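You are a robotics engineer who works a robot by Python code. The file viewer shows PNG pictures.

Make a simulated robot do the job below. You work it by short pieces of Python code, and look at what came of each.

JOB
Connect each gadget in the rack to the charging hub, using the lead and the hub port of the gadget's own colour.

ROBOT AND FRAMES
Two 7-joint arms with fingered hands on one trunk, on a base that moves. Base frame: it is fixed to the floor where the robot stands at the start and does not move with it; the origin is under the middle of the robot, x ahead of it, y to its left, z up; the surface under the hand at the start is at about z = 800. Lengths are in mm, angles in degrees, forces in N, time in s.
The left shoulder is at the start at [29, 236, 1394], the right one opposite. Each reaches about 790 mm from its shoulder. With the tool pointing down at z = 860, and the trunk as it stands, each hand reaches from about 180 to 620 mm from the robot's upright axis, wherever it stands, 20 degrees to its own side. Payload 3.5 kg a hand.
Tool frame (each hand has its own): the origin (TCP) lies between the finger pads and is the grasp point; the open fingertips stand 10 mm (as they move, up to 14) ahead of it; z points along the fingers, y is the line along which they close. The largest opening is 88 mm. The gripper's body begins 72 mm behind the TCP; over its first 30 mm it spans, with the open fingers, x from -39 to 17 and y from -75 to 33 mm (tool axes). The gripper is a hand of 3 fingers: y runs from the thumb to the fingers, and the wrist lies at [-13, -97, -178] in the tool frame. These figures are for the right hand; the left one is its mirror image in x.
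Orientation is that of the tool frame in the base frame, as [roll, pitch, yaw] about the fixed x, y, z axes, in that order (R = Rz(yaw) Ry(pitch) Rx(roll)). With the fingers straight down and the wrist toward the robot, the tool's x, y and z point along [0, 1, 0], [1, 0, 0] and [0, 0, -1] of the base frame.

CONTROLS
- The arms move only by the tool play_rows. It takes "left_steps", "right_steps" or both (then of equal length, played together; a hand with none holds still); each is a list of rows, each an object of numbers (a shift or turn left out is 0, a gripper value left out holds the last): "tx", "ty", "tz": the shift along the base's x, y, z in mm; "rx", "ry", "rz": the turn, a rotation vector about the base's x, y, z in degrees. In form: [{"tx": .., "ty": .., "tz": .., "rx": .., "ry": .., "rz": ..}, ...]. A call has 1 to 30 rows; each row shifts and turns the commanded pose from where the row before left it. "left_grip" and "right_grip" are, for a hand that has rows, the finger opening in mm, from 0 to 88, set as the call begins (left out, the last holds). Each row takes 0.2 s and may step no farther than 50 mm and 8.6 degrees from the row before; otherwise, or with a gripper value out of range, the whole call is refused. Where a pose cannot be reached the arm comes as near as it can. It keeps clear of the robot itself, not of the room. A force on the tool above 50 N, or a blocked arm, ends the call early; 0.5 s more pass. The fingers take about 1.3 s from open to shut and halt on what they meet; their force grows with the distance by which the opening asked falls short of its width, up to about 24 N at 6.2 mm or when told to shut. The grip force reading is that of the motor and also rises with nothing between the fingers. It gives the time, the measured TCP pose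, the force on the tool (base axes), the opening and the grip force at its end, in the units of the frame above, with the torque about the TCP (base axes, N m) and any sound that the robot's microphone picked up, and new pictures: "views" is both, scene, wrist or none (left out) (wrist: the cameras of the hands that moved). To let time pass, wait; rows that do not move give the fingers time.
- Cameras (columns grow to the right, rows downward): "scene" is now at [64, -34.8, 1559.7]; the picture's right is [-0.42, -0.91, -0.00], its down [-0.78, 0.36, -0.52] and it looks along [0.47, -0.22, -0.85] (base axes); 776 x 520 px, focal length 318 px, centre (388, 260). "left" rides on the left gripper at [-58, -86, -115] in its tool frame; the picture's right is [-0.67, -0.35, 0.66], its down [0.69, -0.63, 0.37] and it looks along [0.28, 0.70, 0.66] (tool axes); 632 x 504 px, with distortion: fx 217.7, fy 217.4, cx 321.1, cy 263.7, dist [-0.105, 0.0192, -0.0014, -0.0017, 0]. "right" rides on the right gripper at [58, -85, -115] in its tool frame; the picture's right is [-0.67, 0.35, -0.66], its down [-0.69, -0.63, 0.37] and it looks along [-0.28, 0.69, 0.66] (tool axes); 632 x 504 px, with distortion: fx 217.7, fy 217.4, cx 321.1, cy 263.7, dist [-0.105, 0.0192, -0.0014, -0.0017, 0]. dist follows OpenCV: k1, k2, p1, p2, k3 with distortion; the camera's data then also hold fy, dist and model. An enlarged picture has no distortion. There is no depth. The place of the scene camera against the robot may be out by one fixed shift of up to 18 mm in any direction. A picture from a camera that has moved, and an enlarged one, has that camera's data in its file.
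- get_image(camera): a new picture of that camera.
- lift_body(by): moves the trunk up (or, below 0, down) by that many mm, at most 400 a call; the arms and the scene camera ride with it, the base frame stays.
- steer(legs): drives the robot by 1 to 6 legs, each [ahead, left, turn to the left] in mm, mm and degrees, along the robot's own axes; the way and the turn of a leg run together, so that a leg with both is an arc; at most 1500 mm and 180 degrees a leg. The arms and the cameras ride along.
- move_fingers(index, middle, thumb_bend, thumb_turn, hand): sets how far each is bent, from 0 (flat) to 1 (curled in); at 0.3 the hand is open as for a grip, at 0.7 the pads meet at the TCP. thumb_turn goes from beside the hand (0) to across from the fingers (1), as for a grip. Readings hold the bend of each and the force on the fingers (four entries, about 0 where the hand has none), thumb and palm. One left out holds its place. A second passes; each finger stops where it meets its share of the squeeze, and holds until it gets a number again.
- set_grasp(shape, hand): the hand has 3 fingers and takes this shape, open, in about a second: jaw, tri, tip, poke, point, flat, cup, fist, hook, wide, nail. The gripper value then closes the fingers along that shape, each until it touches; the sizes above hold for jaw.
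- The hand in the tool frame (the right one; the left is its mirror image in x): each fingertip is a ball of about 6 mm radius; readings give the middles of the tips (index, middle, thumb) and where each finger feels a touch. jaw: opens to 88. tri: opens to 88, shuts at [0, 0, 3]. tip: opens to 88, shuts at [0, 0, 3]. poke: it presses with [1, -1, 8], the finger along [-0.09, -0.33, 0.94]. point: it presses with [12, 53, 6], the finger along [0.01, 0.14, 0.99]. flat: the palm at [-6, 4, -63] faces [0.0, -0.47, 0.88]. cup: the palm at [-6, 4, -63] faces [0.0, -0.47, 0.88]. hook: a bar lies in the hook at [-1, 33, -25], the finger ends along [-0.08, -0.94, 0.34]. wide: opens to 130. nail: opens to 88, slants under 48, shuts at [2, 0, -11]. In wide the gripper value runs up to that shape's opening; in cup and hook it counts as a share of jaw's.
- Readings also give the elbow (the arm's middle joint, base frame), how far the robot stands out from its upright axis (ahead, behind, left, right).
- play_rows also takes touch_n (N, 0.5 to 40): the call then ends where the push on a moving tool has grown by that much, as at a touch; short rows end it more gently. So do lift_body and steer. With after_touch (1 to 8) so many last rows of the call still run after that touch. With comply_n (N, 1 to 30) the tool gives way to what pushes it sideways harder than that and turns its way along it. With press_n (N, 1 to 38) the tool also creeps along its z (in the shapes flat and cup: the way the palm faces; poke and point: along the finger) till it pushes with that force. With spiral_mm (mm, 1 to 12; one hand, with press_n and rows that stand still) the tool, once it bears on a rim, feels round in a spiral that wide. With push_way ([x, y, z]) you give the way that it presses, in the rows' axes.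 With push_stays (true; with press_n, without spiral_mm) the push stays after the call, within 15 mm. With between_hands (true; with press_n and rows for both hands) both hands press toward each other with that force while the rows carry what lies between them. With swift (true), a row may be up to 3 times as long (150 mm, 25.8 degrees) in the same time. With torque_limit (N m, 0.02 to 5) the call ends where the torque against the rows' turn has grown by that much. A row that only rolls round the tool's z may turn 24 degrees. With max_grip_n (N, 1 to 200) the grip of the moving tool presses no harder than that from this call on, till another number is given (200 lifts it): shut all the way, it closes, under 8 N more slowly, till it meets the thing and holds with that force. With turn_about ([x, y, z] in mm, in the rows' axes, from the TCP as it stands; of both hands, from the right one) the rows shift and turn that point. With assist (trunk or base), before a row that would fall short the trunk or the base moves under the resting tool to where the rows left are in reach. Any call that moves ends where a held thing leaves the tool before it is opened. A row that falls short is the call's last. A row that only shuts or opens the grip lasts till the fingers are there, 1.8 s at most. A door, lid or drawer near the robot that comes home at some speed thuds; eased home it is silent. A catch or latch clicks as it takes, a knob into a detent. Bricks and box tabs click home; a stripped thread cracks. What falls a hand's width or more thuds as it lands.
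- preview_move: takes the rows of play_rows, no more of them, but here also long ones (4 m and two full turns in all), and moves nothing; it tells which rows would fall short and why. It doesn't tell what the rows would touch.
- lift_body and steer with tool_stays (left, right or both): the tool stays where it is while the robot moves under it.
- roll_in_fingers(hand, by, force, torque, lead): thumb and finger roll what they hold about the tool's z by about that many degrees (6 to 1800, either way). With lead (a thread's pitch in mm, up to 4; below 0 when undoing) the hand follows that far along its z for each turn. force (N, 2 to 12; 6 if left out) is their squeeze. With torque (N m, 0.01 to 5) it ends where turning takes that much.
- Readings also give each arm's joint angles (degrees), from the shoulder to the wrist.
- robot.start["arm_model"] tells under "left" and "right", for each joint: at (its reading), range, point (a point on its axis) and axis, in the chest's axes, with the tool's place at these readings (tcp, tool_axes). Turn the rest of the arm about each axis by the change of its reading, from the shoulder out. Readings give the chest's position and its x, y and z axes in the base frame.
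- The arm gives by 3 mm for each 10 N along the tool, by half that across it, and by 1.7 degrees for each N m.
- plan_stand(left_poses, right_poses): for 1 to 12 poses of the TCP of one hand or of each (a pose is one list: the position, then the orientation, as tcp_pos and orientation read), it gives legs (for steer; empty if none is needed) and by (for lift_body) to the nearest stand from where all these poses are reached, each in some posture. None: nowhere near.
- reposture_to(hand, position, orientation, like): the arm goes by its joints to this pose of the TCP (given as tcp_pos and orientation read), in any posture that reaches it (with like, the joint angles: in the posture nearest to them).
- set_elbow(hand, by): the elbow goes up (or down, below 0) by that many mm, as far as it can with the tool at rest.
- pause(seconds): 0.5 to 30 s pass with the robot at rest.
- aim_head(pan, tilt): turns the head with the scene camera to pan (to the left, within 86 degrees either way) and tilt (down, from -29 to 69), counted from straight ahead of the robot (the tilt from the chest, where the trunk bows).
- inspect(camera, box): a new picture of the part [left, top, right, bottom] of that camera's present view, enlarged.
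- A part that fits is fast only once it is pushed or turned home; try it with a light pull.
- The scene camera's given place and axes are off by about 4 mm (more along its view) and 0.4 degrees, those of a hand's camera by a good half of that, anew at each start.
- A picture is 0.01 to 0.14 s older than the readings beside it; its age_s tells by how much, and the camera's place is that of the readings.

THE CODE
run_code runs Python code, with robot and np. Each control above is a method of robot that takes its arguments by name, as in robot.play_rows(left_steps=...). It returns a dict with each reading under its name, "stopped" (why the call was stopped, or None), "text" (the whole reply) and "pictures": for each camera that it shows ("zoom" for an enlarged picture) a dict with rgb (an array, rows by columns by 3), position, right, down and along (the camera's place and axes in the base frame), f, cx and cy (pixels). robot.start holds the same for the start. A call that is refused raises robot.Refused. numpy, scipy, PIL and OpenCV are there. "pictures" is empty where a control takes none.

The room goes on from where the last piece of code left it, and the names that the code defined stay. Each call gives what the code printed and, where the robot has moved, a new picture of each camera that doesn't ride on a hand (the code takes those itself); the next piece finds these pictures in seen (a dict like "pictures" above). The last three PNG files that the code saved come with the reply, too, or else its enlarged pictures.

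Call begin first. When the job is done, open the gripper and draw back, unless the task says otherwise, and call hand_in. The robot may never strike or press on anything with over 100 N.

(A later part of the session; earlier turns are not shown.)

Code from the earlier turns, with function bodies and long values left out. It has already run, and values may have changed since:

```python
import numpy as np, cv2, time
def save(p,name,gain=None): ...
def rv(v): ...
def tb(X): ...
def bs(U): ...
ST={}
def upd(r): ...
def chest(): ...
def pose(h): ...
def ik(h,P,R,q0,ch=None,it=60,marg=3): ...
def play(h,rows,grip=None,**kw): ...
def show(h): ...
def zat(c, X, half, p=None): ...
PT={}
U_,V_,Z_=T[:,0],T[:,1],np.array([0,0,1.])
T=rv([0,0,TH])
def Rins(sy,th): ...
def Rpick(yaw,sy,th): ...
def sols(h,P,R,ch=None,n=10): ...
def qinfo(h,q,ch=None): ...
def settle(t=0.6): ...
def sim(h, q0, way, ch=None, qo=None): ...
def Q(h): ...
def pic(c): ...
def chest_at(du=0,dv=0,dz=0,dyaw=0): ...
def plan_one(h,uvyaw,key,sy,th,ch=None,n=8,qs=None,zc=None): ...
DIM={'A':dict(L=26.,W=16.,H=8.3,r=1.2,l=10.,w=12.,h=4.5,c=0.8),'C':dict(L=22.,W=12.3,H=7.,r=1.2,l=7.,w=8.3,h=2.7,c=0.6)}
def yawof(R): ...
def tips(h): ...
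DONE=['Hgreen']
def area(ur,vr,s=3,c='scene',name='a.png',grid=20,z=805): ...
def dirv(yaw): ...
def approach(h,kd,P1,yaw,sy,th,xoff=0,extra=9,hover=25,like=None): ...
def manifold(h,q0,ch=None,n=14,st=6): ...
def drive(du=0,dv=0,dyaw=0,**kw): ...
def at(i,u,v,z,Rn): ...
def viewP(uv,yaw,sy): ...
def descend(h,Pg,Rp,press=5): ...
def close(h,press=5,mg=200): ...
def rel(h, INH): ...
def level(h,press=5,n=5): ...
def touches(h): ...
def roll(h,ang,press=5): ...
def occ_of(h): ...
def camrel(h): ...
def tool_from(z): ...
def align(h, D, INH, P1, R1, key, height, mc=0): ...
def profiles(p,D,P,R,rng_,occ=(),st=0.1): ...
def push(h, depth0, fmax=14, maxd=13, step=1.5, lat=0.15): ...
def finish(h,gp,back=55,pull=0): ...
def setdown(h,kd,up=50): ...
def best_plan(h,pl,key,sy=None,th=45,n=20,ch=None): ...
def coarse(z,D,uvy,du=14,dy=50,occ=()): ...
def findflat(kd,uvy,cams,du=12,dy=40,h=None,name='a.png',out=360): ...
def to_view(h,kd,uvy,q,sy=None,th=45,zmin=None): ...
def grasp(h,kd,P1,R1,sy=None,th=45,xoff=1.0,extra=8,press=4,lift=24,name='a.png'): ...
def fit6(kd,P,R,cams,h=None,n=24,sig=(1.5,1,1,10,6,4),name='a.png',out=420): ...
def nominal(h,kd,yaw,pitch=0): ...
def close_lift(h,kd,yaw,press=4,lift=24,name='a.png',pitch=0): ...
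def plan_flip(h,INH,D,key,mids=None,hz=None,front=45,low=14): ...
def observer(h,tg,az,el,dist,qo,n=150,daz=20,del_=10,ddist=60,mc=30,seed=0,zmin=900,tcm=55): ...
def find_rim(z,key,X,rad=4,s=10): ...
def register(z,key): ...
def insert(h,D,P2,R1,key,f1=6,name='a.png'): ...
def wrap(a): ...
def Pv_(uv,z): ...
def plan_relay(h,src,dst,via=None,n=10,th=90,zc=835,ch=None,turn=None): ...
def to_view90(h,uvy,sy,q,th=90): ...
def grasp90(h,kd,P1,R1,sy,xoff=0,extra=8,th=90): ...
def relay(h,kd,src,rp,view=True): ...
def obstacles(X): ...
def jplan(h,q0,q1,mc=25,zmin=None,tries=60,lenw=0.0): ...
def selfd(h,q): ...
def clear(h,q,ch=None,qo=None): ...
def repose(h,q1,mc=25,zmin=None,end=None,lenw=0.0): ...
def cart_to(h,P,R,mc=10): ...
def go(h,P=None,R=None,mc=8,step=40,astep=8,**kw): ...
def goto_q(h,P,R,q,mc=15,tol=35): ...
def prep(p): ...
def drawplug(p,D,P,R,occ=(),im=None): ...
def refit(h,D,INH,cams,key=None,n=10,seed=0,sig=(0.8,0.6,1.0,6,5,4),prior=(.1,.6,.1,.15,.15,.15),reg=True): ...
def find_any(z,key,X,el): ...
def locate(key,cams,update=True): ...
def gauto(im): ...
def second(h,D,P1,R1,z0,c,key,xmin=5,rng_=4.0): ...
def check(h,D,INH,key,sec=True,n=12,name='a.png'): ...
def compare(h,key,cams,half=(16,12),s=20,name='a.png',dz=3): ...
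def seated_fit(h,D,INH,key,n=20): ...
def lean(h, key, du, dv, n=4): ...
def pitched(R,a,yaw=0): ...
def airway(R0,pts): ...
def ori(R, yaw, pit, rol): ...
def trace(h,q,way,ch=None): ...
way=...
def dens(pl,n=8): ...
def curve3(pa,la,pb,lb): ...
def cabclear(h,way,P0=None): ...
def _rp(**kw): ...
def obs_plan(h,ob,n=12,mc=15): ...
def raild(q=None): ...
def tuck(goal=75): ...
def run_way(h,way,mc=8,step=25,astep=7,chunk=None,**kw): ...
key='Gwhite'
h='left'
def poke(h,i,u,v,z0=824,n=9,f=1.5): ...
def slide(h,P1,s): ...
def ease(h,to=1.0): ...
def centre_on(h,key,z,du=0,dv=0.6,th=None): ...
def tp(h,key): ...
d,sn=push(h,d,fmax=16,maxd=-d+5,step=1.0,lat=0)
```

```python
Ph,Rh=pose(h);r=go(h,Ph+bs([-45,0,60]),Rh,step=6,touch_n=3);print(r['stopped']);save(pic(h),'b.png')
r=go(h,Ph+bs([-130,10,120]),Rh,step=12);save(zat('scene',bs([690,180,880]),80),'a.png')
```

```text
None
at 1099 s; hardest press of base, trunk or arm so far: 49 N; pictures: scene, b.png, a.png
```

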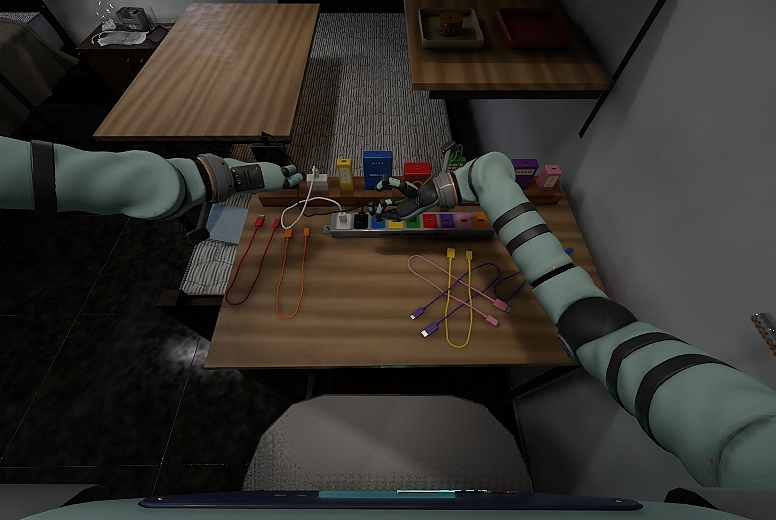

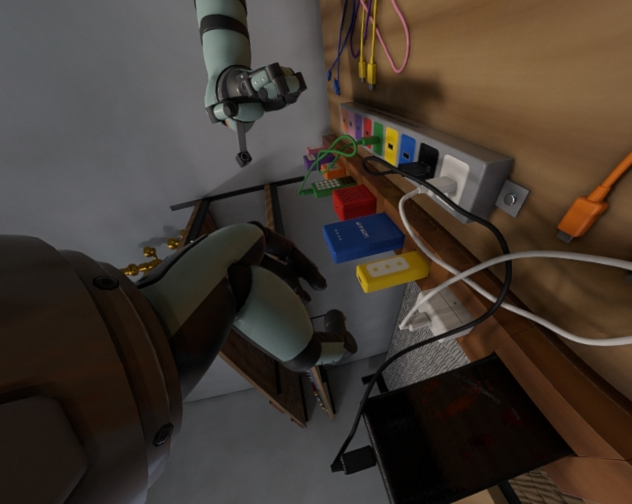

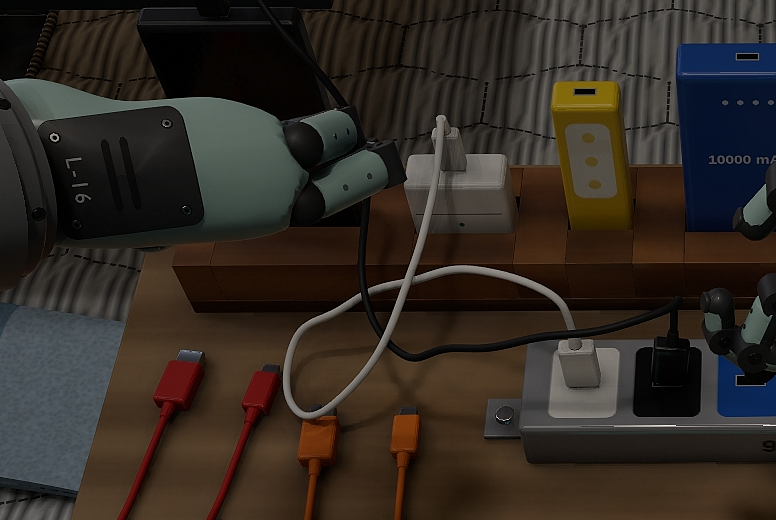

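```python
import time
base_now=lambda:(tb(chest()[0])[:2]+[12,0])
def chest_abs(u,v,yaw=0,dz=0):
    b=base_now();hd=np.degrees(np.arctan2(*tb(chest()[1][:,0])[[1,0]]));return chest_at(u-b[0],v-b[1],dz,yaw-hd)
def ins_pose(key,sy,th,hgt=13):
    R=Rins(sy,th);return PT[key]+[0,0,hgt]+R[:,2]*11,R
def best_sol(h,P,R,ch,n=10):
    o=[]
    for q in sols(h,P,R,ch,n=n):
        c=clear(h,q,ch);o.append((min(c[0],1.5*qinfo(h,q,ch)[0]),round(c[0]),c[1],round(qinfo(h,q,ch)[0]),q.round()))
    return max(o,key=lambda x:x[0]) if o else None
print(base_now(),tb(Rins(1,45)[:,1]),tb(Rins(-1,45)[:,1]));t0=time.time()
for key_ in('Gpink','Gpurple','Gorange','Horange'):
    print(key_)
    for hh,sy,st in(('left',1,(170,-130,-35)),('left',1,(170,-100,-50)),('left',1,(150,-60,-25)),('right',1,(110,0,0)),('right',1,(130,-40,0)),('right',-1,(130,100,0)),('right',-1,(130,40,0))):
        P,R=ins_pose(key_,sy,48);print('  ',hh,sy,st,best_sol(hh,P,R,chest_abs(*st)))
print(time.time()-t0)
```

```text
[91.82 -0.69] [-0.  1.  0.] [ 0. -1. -0.]
Gpink
   left 1 (170, -130, -35) None
   left 1 (170, -100, -50) None
   left 1 (150, -60, -25) None
   right 1 (110, 0, 0) None
   right 1 (130, -40, 0) (-70.02369116844864, -70, 'wrist-wall', 40, array([ 43.,  41., -20.,  42., -91.,  63.,  25.]))
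   right -1 (130, 100, 0) (9.457871268076886, 9, 'thumb-Gpurple', 33, array([ 41.,  10.,  40.,  57., -26., -45., 104.]))
   right -1 (130, 40, 0) (9.722781478691559, 10, 'thumb-Gpurple', 38, array([ 33.,  19.,   6.,  63., -11., -64., 134.]))
Gpurple
   left 1 (170, -130, -35) (4.303817073776656, 4, 'wrist-wall', 10, array([ 64., -13.,  17.,  24.,  72., 114., -52.]))
   left 1 (170, -100, -50) (4.090423520525235, 4, 'wrist-wall', 19, array([  47.,   -2.,    4.,   52.,   -7., -134., -153.]))
   left 1 (150, -60, -25) None
   right 1 (110, 0, 0) (4.0268791963641775, 4, 'wrist-wall', 39, array([  50.,   16.,   43.,   44.,   67.,  -91., -114.]))
   right 1 (130, -40, 0) (3.8745986010656566, 4, 'wrist-wall', 5, array([ 58.,  -2.,  73.,  61., 159., 105.,  -3.]))
   right -1 (130, 100, 0) (25.691471833113262, 26, 'thumb-Gpurple', 34, array([ 33.,  21.,   0.,  68.,  -5., -71., 138.]))
   right -1 (130, 40, 0) (25.708815808558363, 26, 'thumb-Gpurple', 34, array([ 33.,  12.,   2.,  71., -12., -75., 138.]))
Gorange
   left 1 (170, -130, -35) (9.816513836378089, 10, 'thumb-Gpurple', 25, array([ 42.,   6., -27.,  60.,  94., 139., -71.]))
   left 1 (170, -100, -50) (9.866459479779355, 10, 'thumb-Gpurple', 20, array([  82.,   37., -121.,   75., -144.,  113.,    3.]))
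   left 1 (150, -60, -25) None
   right 1 (110, 0, 0) (9.770799965781286, 10, 'thumb-Gpurple', 49, array([ 60.,  45., -76.,  51., -32.,  29.,  28.]))
   right 1 (130, -40, 0) (9.90308331522741, 10, 'thumb-Gpurple', 28, array([  80.,   44., -119.,   63.,   52.,   24.,  -24.]))
   right -1 (130, 100, 0) (13.793740251595004, 14, 'knuckle-Gpurple', 10, array([  86.,   35., -133.,   67., -154.,   66.,    2.]))
   right -1 (130, 40, 0) (13.84072199501049, 14, 'knuckle-Gpurple', 38, array([ 37.,  15., -21.,  65., 126.,  86., -67.]))
Horange
   left 1 (170, -130, -35) (21.566268593447077, 22, 'cam-forearm', 22, array([  67.,   20., -100.,   73.,  106., -142.,  -84.]))
   left 1 (170, -100, -50) (21.96157411999262, 22, 'thumb-hub', 16, array([ 17.,  -2., -13.,  82.,  64., 148., -80.]))
   left 1 (150, -60, -25) None
   right 1 (110, 0, 0) (21.96767361463749, 22, 'thumb-hub', 37, array([  19.,   14.,    5.,   78.,   79.,  -69., -102.]))
   right 1 (130, -40, 0) (21.98537331662665, 22, 'thumb-hub', 24, array([  17.,    1.,   12.,   85.,   69.,  -77., -101.]))
   right -1 (130, 100, 0) (21.965153155381586, 22, 'thumb-hub', 21, array([ 13.,  -2.,   5.,  87., -29., -67., 136.]))
   right -1 (130, 40, 0) (21.92988652854607, 22, 'thumb-hub', 36, array([ 18.,  13., -22.,  85., 115.,  90., -68.]))
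7.204211950302124
at 1099 s; hardest press of base, trunk or arm so far: 49 N; pictures: none, as the robot has not moved
```

```python
for key_ in('Gpink','Gpurple','Gorange','Horange','Hpink'):
    print(key_)
    for hh,sy,st in(('left',-1,(170,-130,-35)),('left',-1,(170,-100,-50)),('left',-1,(150,-60,-25)),('left',-1,(170,-60,-40)),('left',-1,(140,-20,-45))):
        P,R=ins_pose(key_,sy,48);print('  ',hh,sy,st,best_sol(hh,P,R,chest_abs(*st)))
save(zat('scene',bs([760,-320,890]),60),'a.png')
```

```text
Gpink
   left -1 (170, -130, -35) (9.549144658780495, 10, 'thumb-Gpurple', 56, array([ 63.,  33., -76.,  72.,  22., -47.,  31.]))
   left -1 (170, -100, -50) (9.46537315071885, 9, 'thumb-Gpurple', 40, array([ 28.,  17., -11.,  84.,  13., -59., -18.]))
   left -1 (150, -60, -25) None
   left -1 (170, -60, -40) (9.495601289792969, 9, 'thumb-Gpurple', 9, array([  94.,   17., -138.,   59.,   29.,  -33.,   86.]))
   left -1 (140, -20, -45) (9.741170246211617, 10, 'thumb-Gpurple', 7, array([  89.,   17., -140.,   44., -156.,   24., -117.]))
Gpurple
   left -1 (170, -130, -35) (25.863736999551016, 26, 'thumb-Gpurple', 45, array([ 30.,  22., -24.,  90.,  24., -60., -19.]))
   left -1 (170, -100, -50) (25.61958401975607, 26, 'thumb-Gpurple', 42, array([ 42.,  60., -59., 102.,  22., -60.,  37.]))
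   left -1 (150, -60, -25) (25.6662224950244, 26, 'thumb-Gpurple', 27, array([ 52.,   4., -29.,  54.,  20., -44., -26.]))
   left -1 (170, -60, -40) (25.618921243272162, 26, 'thumb-Gpurple', 54, array([ 42.,  31., -42.,  82.,  22., -58.,   5.]))
   left -1 (140, -20, -45) (25.713851269207538, 26, 'thumb-Gpurple', 66, array([ 63.,  43., -77.,  74.,  26., -48.,  35.]))
Gorange
   left -1 (170, -130, -35) (13.41657923462725, 13, 'knuckle-Gpurple', 45, array([ 38.,  54., -58.,  99.,  16., -46.,  22.]))
   left -1 (170, -100, -50) (13.431180032944553, 13, 'knuckle-Gpurple', 36, array([ 22.,  66., -47., 108.,  12., -53.,  34.]))
   left -1 (150, -60, -25) (13.475905997673117, 13, 'knuckle-Gpurple', 44, array([  77.,   33., -103.,   72.,   13.,  -34.,   53.]))
   left -1 (170, -60, -40) (13.486259291718468, 13, 'knuckle-Gpurple', 50, array([ 35.,  46., -48.,  94.,  19., -52.,  15.]))
   left -1 (140, -20, -45) (13.341739365943376, 13, 'knuckle-Gpurple', 13, array([  90.,   46., -134.,   87.,    8.,  -48.,   97.]))
Horange
   left -1 (170, -130, -35) (22.02196325115525, 22, 'thumb-hub', 35, array([  5.,  29., -30., 109.,   7., -52.,  -9.]))
   left -1 (170, -100, -50) (21.920972731917807, 22, 'thumb-hub', 29, array([-11.,  12.,  -7., 115.,   8., -51., -29.]))
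   left -1 (150, -60, -25) (22.20720168952954, 22, 'thumb-hub', 29, array([ 19.,   6., -27.,  87.,  10., -48., -30.]))
   left -1 (170, -60, -40) (21.940077999605748, 22, 'thumb-hub', 40, array([ 12.,  27., -34., 104.,   3., -58.,   1.]))
   left -1 (140, -20, -45) (22.06826200640957, 22, 'thumb-hub', 21, array([  7.,  -2.,  -3.,  97.,   7., -51., -42.]))
Hpink
   left -1 (170, -130, -35) (22.134582243001717, 22, 'thumb-hub', 24, array([ -8.,   1.,  -2., 112.,  27., -52., -62.]))
   left -1 (170, -100, -50) (21.887353060348815, 22, 'thumb-hub', 24, array([ -2.,  55., -38., 120.,  -5., -59.,  34.]))
   left -1 (150, -60, -25) (22.055207674760517, 22, 'thumb-hub', 28, array([ 13.,   5., -21.,  93.,  15., -49., -42.]))
   left -1 (170, -60, -40) (21.88719632238938, 22, 'thumb-hub', 23, array([ -4.,   0.,  -6., 108.,  14., -51., -49.]))
   left -1 (140, -20, -45) (21.88020775309692, 22, 'thumb-hub', 36, array([  3.,  13., -12., 103.,   9., -52., -27.]))
at 1099 s; hardest press of base, trunk or arm so far: 49 N; pictures: a.png
```

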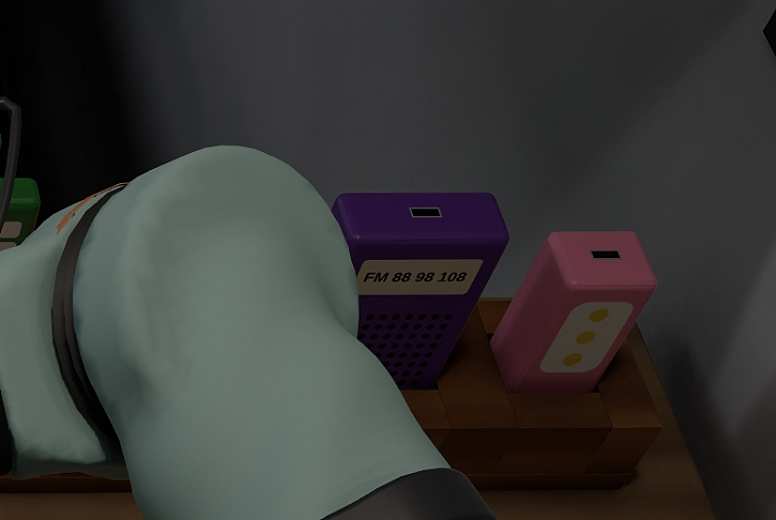

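```python
Pr,Rr=pose('right');R_=Rpick(20,-1,90)
c=cart_to('right',bs([600,-170,1010]),R_,15);print([(x[1].round(),x[2],x[3]) for x in c])
run_way('right',c[0][0],mc=10,step=30);show('right');area((420,700),(-470,-170),s=3)
```

```text
[(array([ 114.,   33., -124.,   91.,  119.,  -90.,  169.]), (15.331595566873688, 'elbow-rail'), np.float64(3.0)), (array([ 114.,   33., -124.,   91.,  119.,  -90.,  169.]), (18.051803599691794, 'elbow-rail'), np.float64(3.0))]
tuck 75 [ 339. -290. 1036.]
tuck 57 [ 361. -308. 1067.]
tuck 39 [ 380. -337. 1113.]
right tb [ 597.79 -170.72 1009.2 ] z [-0.01 -0.   -1.  ] y [ 0.35 -0.94 -0.  ] F [0.4, -0.4, 0.0] w 25.3 ff [0.0, 0.0, 0.0, 0.0, 0.1, 0.0] q [ 107.   36. -115.   91.  116.  -99.  173.] elb [ 417. -285. 1348.]
at 1110 s; hardest press of base, trunk or arm so far: 49 N; pictures: scene, a.png
```

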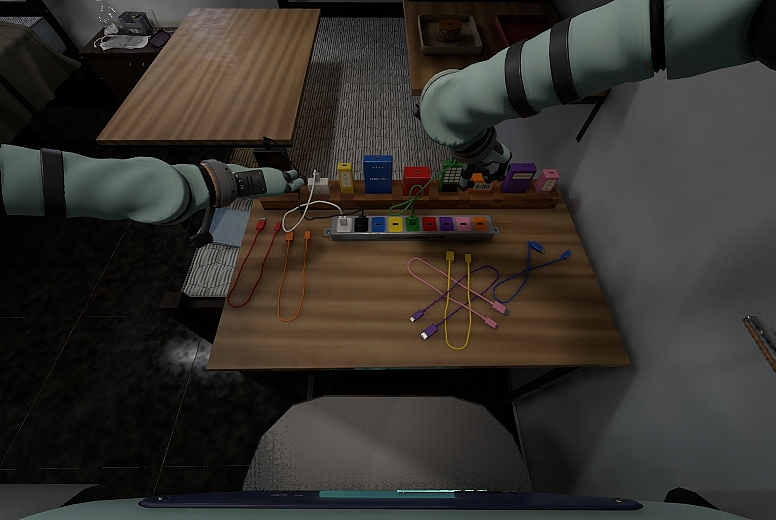

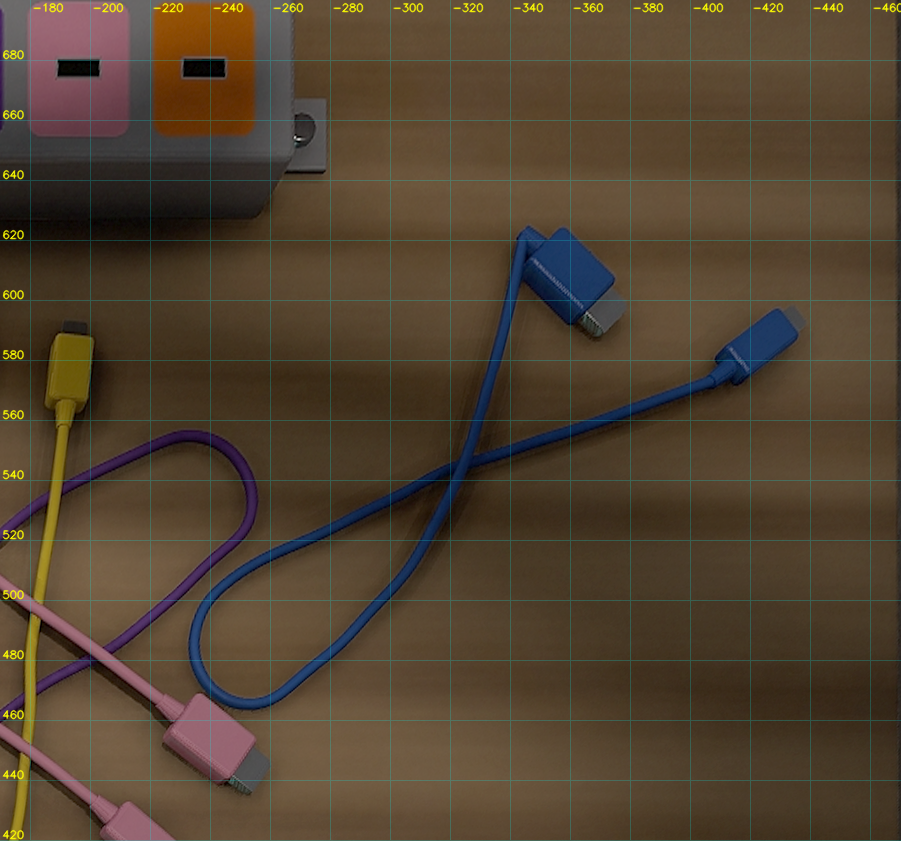

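```python
h='right'
Pb,Rb=findflat('C',(585,-421,-50),['scene'],name='b.png');srcC=(*tb(Pb)[:2],yawof(Rb))
Pb,Rb=findflat('A',(607,-359,-137),['scene'],name='c.png');srcA=(*tb(Pb)[:2],yawof(Rb))
for st in((100,40),(110,0)):
  for nm_,s_ in(('C',srcC),('A',srcA)):
    for sy in(-1,1):
        o=[(round(clear(h,q,chest_abs(*st))[0]),clear(h,q,chest_abs(*st))[1],round(qinfo(h,q)[0]),q.round().tolist()) for q in sols(h,bs([s_[0],s_[1],815]),Rpick(s_[2],sy,90),chest_abs(*st),n=16) if abs(q[2])<45]
        print(st,nm_,sy,sorted(o,key=lambda x:-min(x[0],1.5*x[2]))[:1])
drive(0,260,0);show('right');show('left')
```

```text
found C [ 584.31 -421.86] -53.9 [0.85 0.85 0.85]
found A [ 607.49 -358.48] -134.1 [0.75 0.75 0.75]
(100, 40) C -1 []
(100, 40) C 1 [(-61, 'wrist-wall', 18, [22.0, 34.0, 17.0, 57.0, -146.0, 84.0, 90.0])]
(100, 40) A -1 []
(100, 40) A 1 [(50, 'thumb-table', 33, [20.0, 10.0, 14.0, 81.0, 8.0, -82.0, 60.0])]
(110, 0) C -1 [(35, 'knuckle-wall', 31, [51.0, 12.0, 37.0, 33.0, 91.0, 127.0, -99.0])]
(110, 0) C 1 [(-61, 'wrist-wall', 16, [17.0, 30.0, 14.0, 69.0, -148.0, 84.0, 97.0])]
(110, 0) A -1 []
(110, 0) A 1 [(50, 'thumb-table', 39, [17.0, 16.0, -0.0, 86.0, 14.0, -89.0, 76.0])]
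base [ 91.48 255.7 ] -1.6999999999999993 None
right tb [ 599.46   81.33 1009.2 ] z [-0.01 -0.   -1.  ] y [ 0.34 -0.94 -0.  ] F [0.1, -0.4, 0.1] w 25.3 ff [0.1, 0.0, 0.0, 0.0, 0.0, 0.0] q [ 108.   35. -117.   91.  117.  -97.  173.] elb [ 416.  -28. 1351.]
left tb [ 607.88  421.4  1020.9 ] z [ 0.79 -0.09 -0.61] y [-0.01 -0.99  0.13] F [-0.3, 0.4, -1.0] w 20.4 ff [0.0, 0.1, 0.1, 0.0, 0.0, 0.0] q [  84.   75. -108.  116.  128.   19. -106.] elb [ 335.  720. 1297.]
at 1112 s; hardest press of base, trunk or arm so far: 49 N; pictures: scene, b.png, c.png
```

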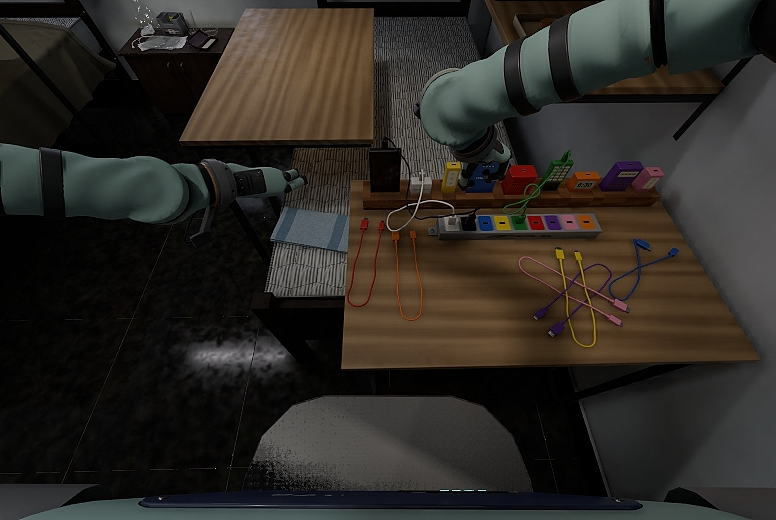

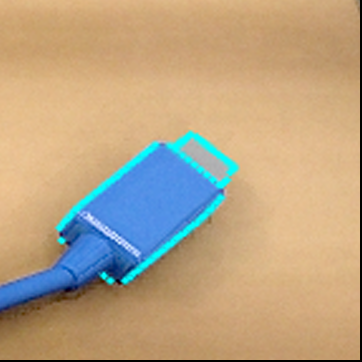

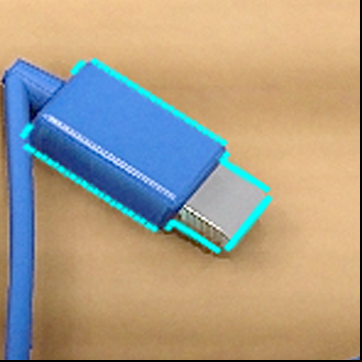

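```python
R_=Rpick(srcA[2],1,90);P_=bs([560,-50,1000])
q,ok=ik(h,P_,R_,np.array([25,12,0,100,14,-120,80.]));print(q.round(),ok,clear(h,q),qinfo(h,q))
c=cart_to(h,P_,R_,15);print([(x[1].round(),x[2],x[3]) for x in c])
repose(h,q,end=(P_,R_));show(h)
```

```text
[  28.    0.   10.  114.   24. -135.   77.] True (40.011891264204834, 'cam-forearm') (np.float64(23.031956959477217), array([269.71,  23.86, 984.35]), array([ 481.56,    8.33, 1177.84]))
[(array([ 102.,   67., -119.,  116.,   79.,  -81.,  147.]), (149.54207841693065, 'knuckle-cables'), np.float64(3.0)), (array([ 100.,   68., -116.,  116.,   79.,  -82.,  147.]), (149.98859551566673, 'knuckle-cables'), np.float64(4.049590000121498))]
path 2 (40.01189126420488, 'cam-forearm') [543. -50. 988.] [ 628.  326. 1109.]
posture differs [  68.   27.  -49.  108.   66. -113.  124.] [  55.   12.  -33.  106.   55. -123.  109.]
right tb [ 559.58  -49.88 1000.3 ] z [-0.  0. -1.] y [ 0.72 -0.7  -0.  ] F [-0.2, 0.0, 0.5] w 25.3 ff [0.1, 0.0, 0.1, 0.0, 0.0, 0.0] q [  28.   -0.    9.  115.   24. -136.   77.] elb [269.  23. 986.]
at 1117 s; hardest press of base, trunk or arm so far: 49 N; pictures: scene
```

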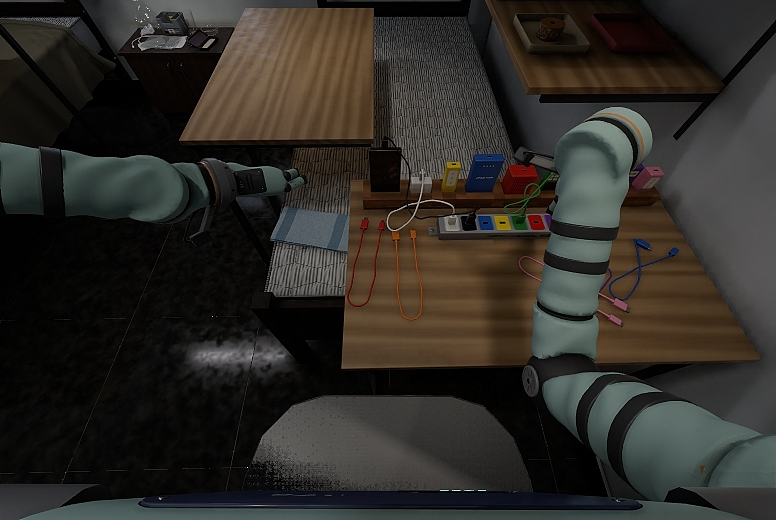

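```python
upd(robot.set_grasp(shape='tip',hand='right'));play(h,[{}]*4,grip=25)
drive(10,-215,0);print(raild())
R_=Rpick(srcA[2],1,90);go(h,bs([607,-350,900]),R_,step=25);go(h,viewP(srcA[:2],srcA[2],1)+[0,0,5],R_,step=15);settle(.5);show(h);print(raild())
P1,R1=findflat('A',srcA,[h],du=5,dy=12,h=h,name='b.png');save(pic(h),'a.png')
```

```text
base [103.82  39.85] -1.5999999999999979 None
162.92785699975855
right tb [ 645.22 -349.48  843.3 ] z [ 0. -0. -1.] y [ 0.72 -0.69  0.  ] F [0.3, 1.4, 0.8] w 25.1 ff [0.1, 0.0, 0.0, 0.1, 0.1, 0.0] q [ 27.  22.  -3.  77.  21. -89.  76.] elb [ 279. -305. 1003.]
75.21515009265121
found A [ 608.52 -357.31] -134.5 [0.91 0.91 0.91]
at 1128 s; hardest press of base, trunk or arm so far: 49 N; pictures: scene, b.png, a.png
```

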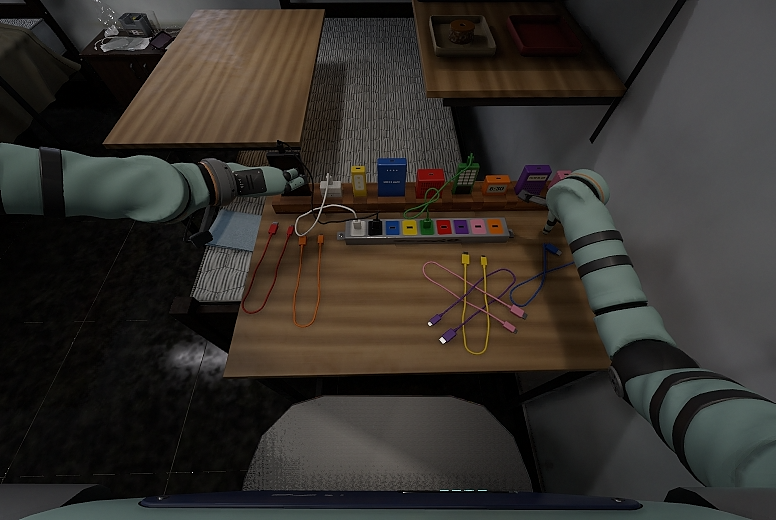

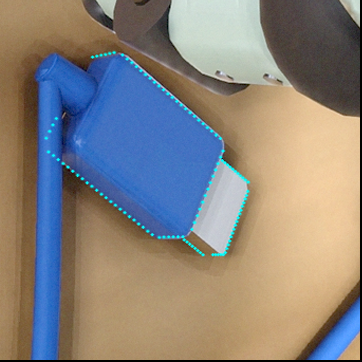

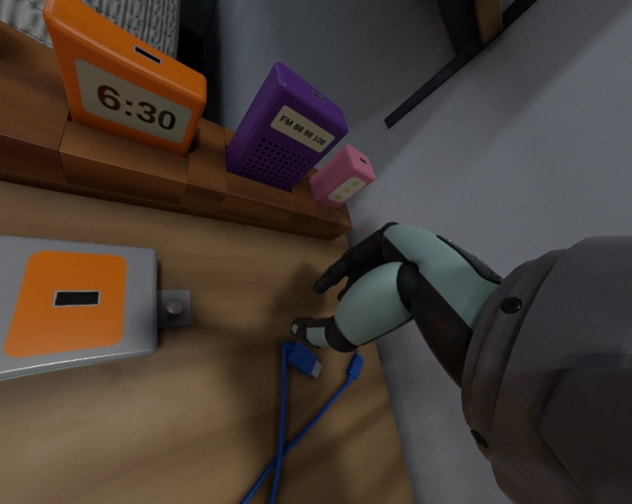

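```python
Pg,Rp=approach(h,'A',P1,yawof(R1),1,90,xoff=4,extra=8)
descend(h,Pg,Rp,press=4);print([None if t is None else t for t in ST['right_touch']]);save(zat(h,P1,60),'b.png')
```

```text
STOP stopped in row 9 (right hand): the force on the tool changed by as much as was asked; the commanded pose now lies on the row's line, as far along as the tool got
tips [ 615.81 -372.18  807.9   589.74 -347.21  809.2 ] F [-0.08  0.22  3.75] [5.7, 0.0, 0.1, 0.0, 0.1, 0.0]
[[3.5, 19.2, 10.4], None, None]
at 1139 s; hardest press of base, trunk or arm so far: 49 N; pictures: scene, b.png
```

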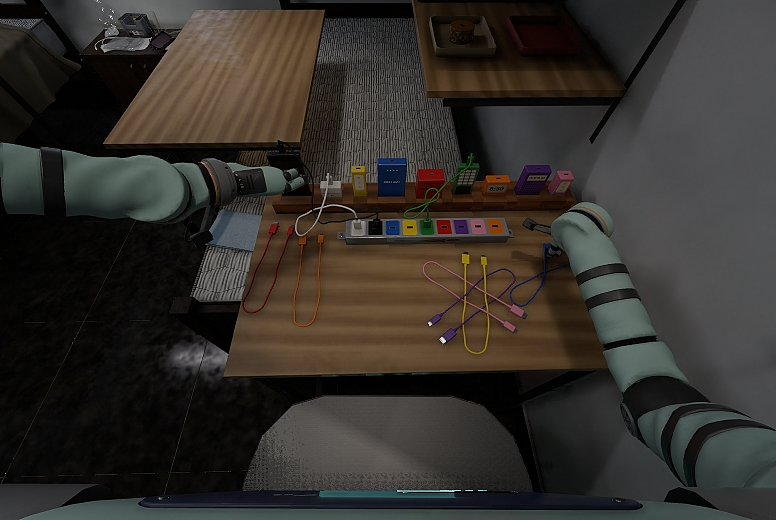

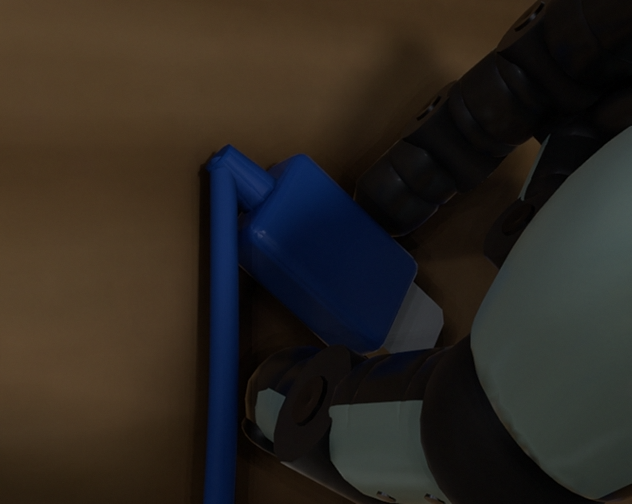

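```python
level(h,press=6)
INH=close_lift(h,'A',yawof(R1),press=6,lift=18);show(h)
```

```text
  level 6.5 0.9 [806.9 807.5]
  level 4.7 0.1 [808.16 807.63]
  level 0.0 6.6 [810.05 807.73]
  level 0.1 6.0 [807.89 808.5 ]
  level 4.6 0.0 [805.64 807.26]
closed [ 611.67 -368.94  805.52  594.89 -352.72  808.67] 9.3 [16.2, 0.1, 0.0, 0.1, 11.9, 0.0]
fit [0.97 0.91 0.74] [1.0] moved [-3.86  0.5  -0.23] [-1.2  3.6  1. ] tips [[4.0, 11.1, 0.0], [3.6, -12.3, 2.7]] reg []
 w 7.8 22.4
right tb [ 603.51 -360.37  827.5 ] z [ 0.   -0.01 -1.  ] y [ 0.71 -0.7   0.01] F [-0.2, 1.2, -0.4] w 7.8 ff [22.4, 0.0, 0.0, 0.0, 22.4, 0.1] q [ 19.  22.  -2.  85.  20. -89.  77.] elb [ 237. -310.  982.]
at 1152 s; hardest press of base, trunk or arm so far: 49 N; pictures: scene, a.png
```

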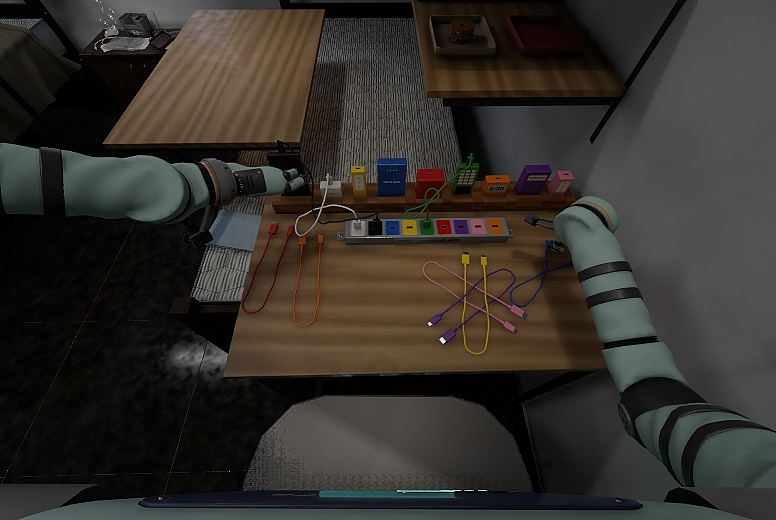

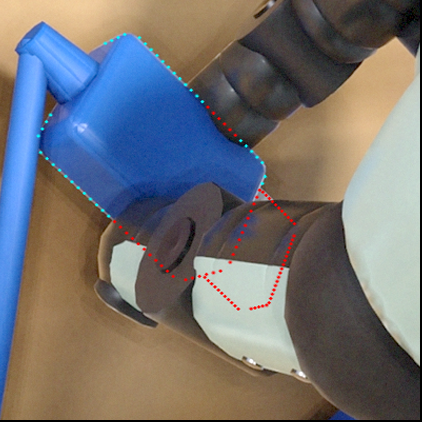

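```python
R0=pose(h)[1]
go(h,bs([580,-320,900]),rv(Z_*40)@R0,step=12,astep=5);print(raild())
drive(-10,140,0);drive(0,140,0);show(h)
way=[(bs([560,20,900]),rv(Z_*90)@R0),(bs([575,110,880]),rv(Z_*130)@R0),(bs([578,112,835]),rv(Z_*130)@R0)]
trace(h,Q(h),way);print(cabclear(h,way))
```

```text
Traceback (most recent call last):
  File "code217", line 2, in <module>
    go(h,bs([580,-320,900]),rv(Z_*40)@R0,step=12,astep=5);print(raild())
    ~~^^^^^^^^^^^^^^^^^^^^^^^^^^^^^^^^^^^^^^^^^^^^^^^^^^^
  File "code116", line 23, in go
    P0,R0=pose(h);return run_way(h,[(P0 if P is None else np.array(P,float),R0 if R is None else R)],mc,step,astep,**kw)
                         ~~~~~~~^^^^^^^^^^^^^^^^^^^^^^^^^^^^^^^^^^^^^^^^^^^^^^^^^^^^^^^^^^^^^^^^^^^^^^^^^^^^^^^^^^^^^^^^
  File "code184", line 15, in run_way
    if not ok or w[0]<mc: raise Unsafe(str((ok,w,q.round())))
                          ^^^^^^^^^^^^^^^^^^^^^^^^^^^^^^^^^^^
Unsafe: (True, (4.615264777311367, 'fore-rail'), array([ 14.,  36.,  -4., 103.,  52., -86.,  43.]))
at 1152 s; hardest press of base, trunk or arm so far: 49 N; pictures: none, as the robot has not moved
```

```python
go(h,bs([580,-320,900]),R0,step=12,astep=5);print(raild())
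drive(-10,100,0);go(h,None,rv(Z_*40)@R0,step=12,astep=5);drive(0,180,0);show(h)
way=[(bs([560,20,900]),rv(Z_*90)@R0),(bs([575,110,880]),rv(Z_*130)@R0),(bs([578,112,835]),rv(Z_*130)@R0)]
trace(h,Q(h),way);print(cabclear(h,way))
```

```text
103.59566733234439
base [ 91.41 137.65] -1.3999999999999986 None
base [ 92.77 321.54] -1.5999999999999979 None
right tb [571.78 -34.8  899.1 ] z [ 0.01 -0.   -1.  ] y [ 1.   -0.07  0.01] F [0.1, 1.1, -0.8] w 7.0 ff [23.7, 0.1, 0.1, 0.0, 23.7, 0.1] q [ 14.  32.  -1. 103.  50. -89.  41.] elb [199. -80. 997.]
[560.  20. 900.] True (16, 'cam-forearm') 41 [ 19.  40.  -8.  95.  87. -85.  -8.]
[575. 110. 880.] True (-10, 'cam-forearm') 52 [  35.   32.  -19.   76.  105. -100.  -38.]
[578. 112. 835.] True (-7, 'cam-forearm') 51 [ 34.  28. -19.  67. 100. -96. -47.]
[(57, 'green', 'knuckle'), (39, 'black', 'knuckle'), (13, 'black', 'palm')]
at 1162 s; hardest press of base, trunk or arm so far: 49 N; pictures: scene
```

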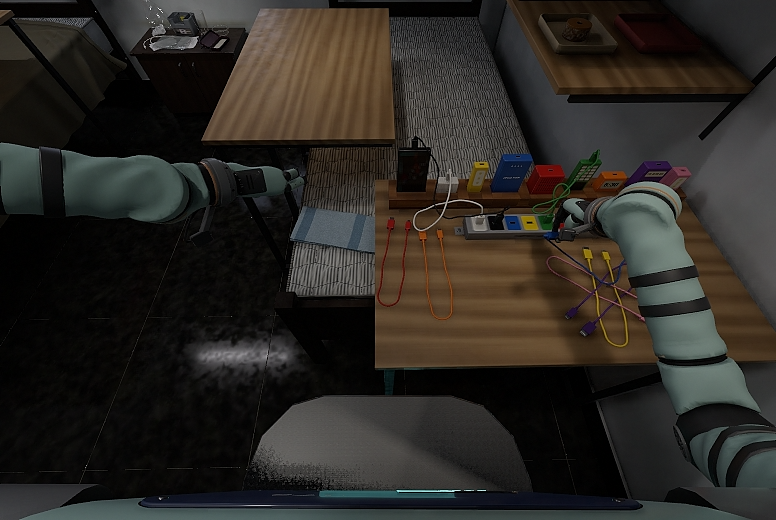

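```python
for a,tl in((115,0),(115,12),(115,-12),(125,15),(125,-15)):
    Rf=rv(Z_*a)@R0;Rf=rv(dirv(srcA[2]+a)*tl)@Rf
    s=sim(h,Q(h),[(bs([560,20,900]),rv(Z_*85)@R0),(bs([575,110,880]),Rf),(bs([578,112,835]),Rf)],qo=Q('left'));print(a,tl,s)
M=manifold(h,s[0]);print([(m[0],round(clear(h,m[1])[0])) for m in M])
```

```text
115 0 (array([ 28.95,  28.36, -17.34,  75.87,  90.91, -86.56, -34.18]), True, (1.431219832851518, 'cam-forearm'), np.float64(41.00527463740627))
115 12 (array([ 25.47,  26.78, -10.91,  72.8 ,  99.85, -83.57, -46.59]), True, (2.760333421146484, 'cam-forearm'), np.float64(41.00527463740627))
115 -12 (array([ 33.74,  28.78, -24.24,  76.12,  84.69, -92.26, -22.62]), True, (-0.0884630388576042, 'cam-forearm'), np.float64(41.00527463740627))
125 15 (array([ 30.15,  26.48, -10.95,  63.28, 109.88, -92.37, -56.02]), True, (-4.1386838270192285, 'cam-forearm'), np.float64(41.00527463740627))
125 -15 (array([ 36.81,  28.4 , -26.62,  72.92,  87.92, -96.97, -29.29]), True, (-8.80572864647965, 'cam-forearm'), np.float64(41.00527463740627))
[(-14, 54), (-13, 54), (-12, 54), (-11, 54), (-10, 54), (-9, 54), (-8, 25), (-7, 23), (-6, 20), (-5, 16), (-4, 13), (-3, 9), (-2, 4), (-1, 0), (0, -5), (1, -10), (2, -15), (3, -19), (4, -22), (5, -24), (6, -25), (7, -24), (8, -22), (9, -19), (10, -15), (11, -12), (12, -8)]
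at 1162 s; hardest press of base, trunk or arm so far: 49 N; pictures: none, as the robot has not moved
```

```python
Rf=rv(Z_*115)@R0
run_way(h,[(bs([560,20,900]),rv(Z_*85)@R0),(bs([572,110,880]),Rf),(bs([575,112,838]),Rf)],step=12,astep=5,mc=-3);show(h)
setdown(h,'A',up=60);settle(.8)
go(h,bs([560,-60,960]),rv(Z_*40)@R0,step=25,mc=-3);area((400,700),(-400,200),s=1.7)
```

```text
right tb [574.43 111.78 837.9 ] z [ 0.    0.01 -1.  ] y [0.33 0.94 0.01] F [-0.6, 0.4, 0.8] w 7.3 ff [23.8, 0.0, 0.0, 0.1, 23.7, 0.0] q [ 28.  29. -18.  78.  91. -87. -33.] elb [ 270.  -53. 1018.]
STOP stopped in row 6 (right hand): the force on the tool changed by as much as was asked; the commanded pose now lies on the row's line, as far along as the tool got
at 1178 s; hardest press of base, trunk or arm so far: 49 N; pictures: scene, a.png
```

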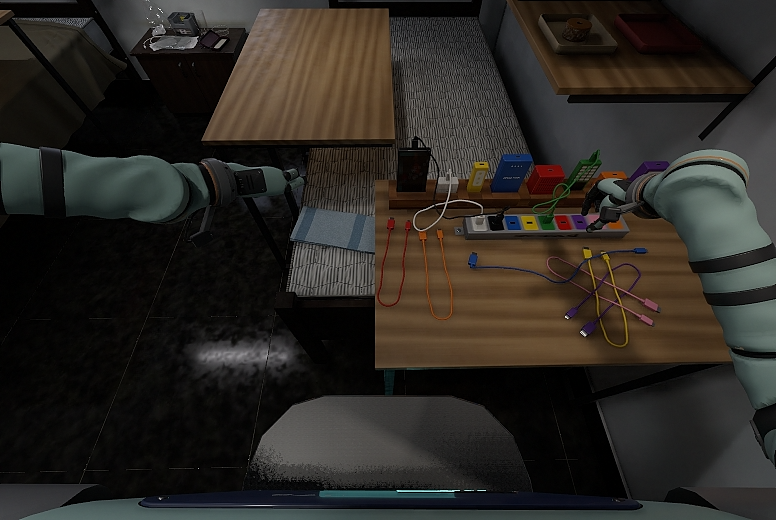

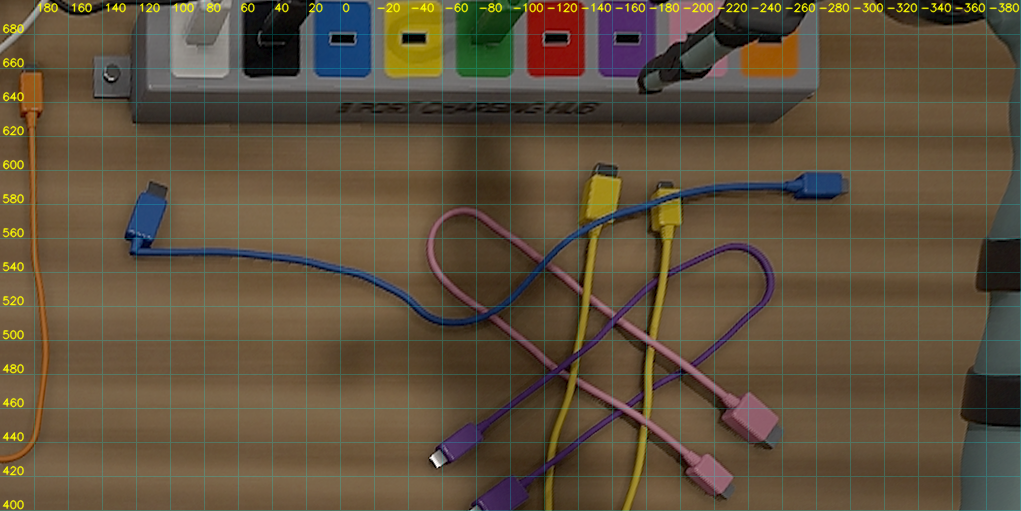

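```python
kd='A';key='Hblue';D=DIM[kd];h='right'
Pb,Rb=findflat('A',(572,113,-18),['scene'],name='b.png');pl=(*tb(Pb)[:2],yawof(Rb))
for st in((90,280,-15),(100,250,-25),(80,320,-25),(80,260,-10)):
    print(st);o=best_plan(h,pl,key,ch=chest_abs(*st),n=14)
```

```text
found A [569.9  114.75] -20.0 [0.82 0.82 0.82]
(90, 280, -15)
False [  90.   -4. -125.   63. -143.  104.   -4.] [ 46.  24. -37.  49. -96.  51.  38.] ((26.239151676334473, 'knuckle-table'), (24.681941076696248, 'cam-forearm'), 13)
False [  89.   -3. -125.   63. -145.  105.   -5.] [ 46.  23. -35.  49. -98.  52.  38.] ((26.23806050061023, 'knuckle-table'), (24.22017391638478, 'cam-forearm'), 13)
(100, 250, -25)
(80, 320, -25)
(80, 260, -10)
False [  91.   -3. -129.   62. -136.  102.   -1.] [ 44.  31. -44.  56. -89.  43.  46.] ((26.241008540532903, 'knuckle-table'), (24.333885140082387, 'cam-forearm'), 13)
False [  89.   -2. -125.   63. -142.  106.   -3.] [ 42.  29. -37.  56. -97.  47.  46.] ((26.24020362045951, 'knuckle-table'), (22.281686625264356, 'cam-forearm'), 15)
at 1178 s; hardest press of base, trunk or arm so far: 49 N; pictures: b.png
```

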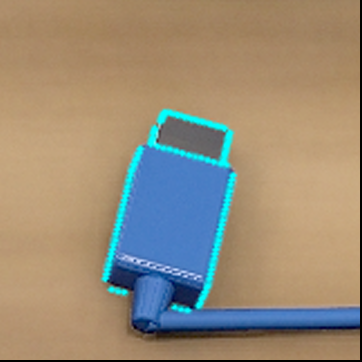

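```python
for st in((92,321,-1.6),(100,380,0),(110,300,0),(120,330,-10)):
    print(st);o=plan_one(h,pl,key,-1,45,chest_abs(*st),n=24)
    o.sort(key=lambda x:-min(x[5][0],2*x[6],x[4][0]+15))
    for lg in(False,True):
        for x in [x for x in o if x[1]==lg][:2]: print(x[1],x[2],x[3],x[4:])
    oo=[x for x in o if abs(x[2][2])<100]
    for x in oo[:2]: print(' low',x[1],x[2],x[3],x[4:])
```

```text
(92, 321, -1.6)
False [  90.   16. -130.   85. -143.  103.   12.] [ 35.  50. -46.  66. -70.  38.  40.] ((26.193242144873125, 'knuckle-table'), (23.989364150256804, 'cam-forearm'), 16)
False [  88.   18. -126.   85. -148.  107.    8.] [ 32.  48. -39.  66. -78.  41.  42.] ((26.19320121346402, 'knuckle-table'), (22.667082370179457, 'cam-forearm'), 14)
True [ 19.  -5. -22.  84.  83. 122. -79.] [  68.   56. -114.   67.   35.   31.  -23.] ((7.578094549620374, 'elbow-trunk'), (20.102271159498628, 'elbow-trunk'), 17)
True [ 33.  15. -48.  85.  95. 153. -80.] [  72.   54. -121.   67.   44.   35.  -29.] ((26.192705804195498, 'knuckle-table'), (26.429041212810986, 'knuckle-plugHblack'), 3)
 low True [ 19.  -5. -22.  84.  83. 122. -79.] [  68.   56. -114.   67.   35.   31.  -23.] ((7.578094549620374, 'elbow-trunk'), (20.102271159498628, 'elbow-trunk'), 17)
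 low False [  27.    8.  -38.   84.   21. -142. -150.] [  49.   -6.   75.   67.   49. -110. -122.] ((26.200736525227285, 'knuckle-table'), (26.42804841735225, 'knuckle-plugHblack'), 5)
(100, 380, 0)
False [  88.   27. -131.   94. -150.  102.   15.] [ 34.  58. -50.  62. -51.  42.  23.] ((25.721196488944457, 'cam-forearm'), (25.601796763004685, 'cam-forearm'), 12)
False [  88.   28. -131.   94. -151.  103.   14.] [ 34.  57. -49.  62. -52.  42.  24.] ((25.687308124906224, 'cam-forearm'), (25.539567536481897, 'cam-forearm'), 12)
True [ 17.  11. -27.  93.  92. 130. -81.] [  60.   62. -103.   62.   16.   38.  -14.] ((26.19373308563422, 'knuckle-table'), (26.430233372789225, 'knuckle-plugHblack'), 26)
 low True [ 17.  11. -27.  93.  92. 130. -81.] [  60.   62. -103.   62.   16.   38.  -14.] ((26.19373308563422, 'knuckle-table'), (26.430233372789225, 'knuckle-plugHblack'), 26)
 low False [  42.   36.  -67.   94.   71. -153. -112.] [  23.   36.   -1.   61.  107.  -70. -113.] ((26.181604086335142, 'knuckle-table'), (21.956478511599045, 'cam-forearm'), 3)
(110, 300, 0)
False [  92.   14. -132.   88. -139.  103.   16.] [ 32.  55. -49.  76. -70.  29.  48.] ((23.734609518617788, 'cam-forearm'), (20.15739320335183, 'cam-forearm'), 14)
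False [  87.   18. -125.   88.  103. -112.  -97.] [  36.   58.  -57.   77.  136.  -25. -125.] ((22.493481170945643, 'cam-forearm'), (19.965218552783895, 'cam-forearm'), 22)
True [ 66.  26. -97.  89. 161. 146. -28.] [  81.   52. -140.   76.   70.   42.  -50.] ((25.482895774812093, 'cam-forearm'), (26.423018005229636, 'knuckle-plugHblack'), 3)
True [ 27.  11. -44.  88.  82. 157. -88.] [  72.   59. -120.   77.   55.   29.  -40.] ((26.17214062095468, 'knuckle-table'), (26.424517602088585, 'knuckle-plugHblack'), 3)
 low False [ 66.  26. -97.  89. 161. 146. -28.] [ 43. -11.  70.  77. 161. 113. -11.] ((25.482895774812093, 'cam-forearm'), (17.27045064503794, 'cam-forearm'), 3)
 low True [ 66.  26. -97.  89. 161. 146. -28.] [  81.   52. -140.   76.   70.   42.  -50.] ((25.482895774812093, 'cam-forearm'), (26.423018005229636, 'knuckle-plugHblack'), 3)
(120, 330, -10)
False [  91.   10. -128.   84. -147.  105.    9.] [ 38.  41. -42.  63. -82.  46.  39.] ((26.193903556786495, 'knuckle-table'), (24.245706695557487, 'cam-forearm'), 16)
False [  89.   11. -126.   84. -150.  107.    7.] [ 37.  40. -38.  63. -87.  48.  39.] ((26.193853966949064, 'knuckle-table'), (23.421134415992952, 'cam-forearm'), 12)
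True [ 36.  12. -55.  84.  99. 150. -77.] [  78.   44. -129.   63.   46.   39.  -29.] ((26.196330240567136, 'knuckle-table'), (26.432036096953297, 'knuckle-plugHblack'), 3)
True [ 67.  21. -97.  84. 161. 139. -30.] [  82.   40. -141.   63.   58.   45.  -36.] ((26.194199549542645, 'knuckle-table'), (26.431281150484892, 'knuckle-plugHblack'), 3)
 low False [  41.   16.  -63.   84.   57. -155. -122.] [  44.   -7.   57.   63.   57. -105. -118.] ((26.198086306894538, 'knuckle-table'), (26.16626770624363, 'cam-forearm'), 5)
 low False [  47.   18.  -71.   84.   69. -156. -113.] [  30.   24.   -8.   63.   96.  -69. -108.] ((26.18817413834722, 'knuckle-table'), (17.3296011116945, 'cam-forearm'), 3)
at 1178 s; hardest press of base, trunk or arm so far: 49 N; pictures: none, as the robot has not moved
```

```python
def stand(u,v,yaw=0):
    b=base_now();hd=np.degrees(np.arctan2(*tb(chest()[1][:,0])[[1,0]]));drive(u-b[0],v-b[1],yaw-hd)
go(h,bs([540,-40,1000]));stand(100,380,0)
play(h,[{}]*2,grip=D['W']+8);to_view(h,kd,pl,np.array([17,11,-27,93,92,130,-81.]),zmin=900);show(h)
P1,R1=findflat(kd,pl,[h],du=5,dy=12,h=h,name='b.png')
```

```text
base [103.55 379.4 ] -0.1999999999999993 None
path 2 (48.13313730702086, 'cam-forearm') [534.  59. 919.] [ 626.  223. 1190.]
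posture differs [ 29.  64. -39. 117. 116.  18. -35.] [ 15.  34.  -8. 115.  73. -24.   7.]
Traceback (most recent call last):
  File "code223", line 4, in <module>
    play(h,[{}]*2,grip=D['W']+8);to_view(h,kd,pl,np.array([17,11,-27,93,92,130,-81.]),zmin=900);show(h)
                                 ~~~~~~~^^^^^^^^^^^^^^^^^^^^^^^^^^^^^^^^^^^^^^^^^^^^^^^^^^^^^^^
  File "code116", line 35, in goto_q
    return repose(h,q,mc=mc+10,end=(P,R))
  File "code111", line 13, in repose
    try: return jexec(h,qs,end=end)
                ~~~~~^^^^^^^^^^^^^^
Unsafe: posture
at 1184 s; hardest press of base, trunk or arm so far: 49 N; pictures: scene
```

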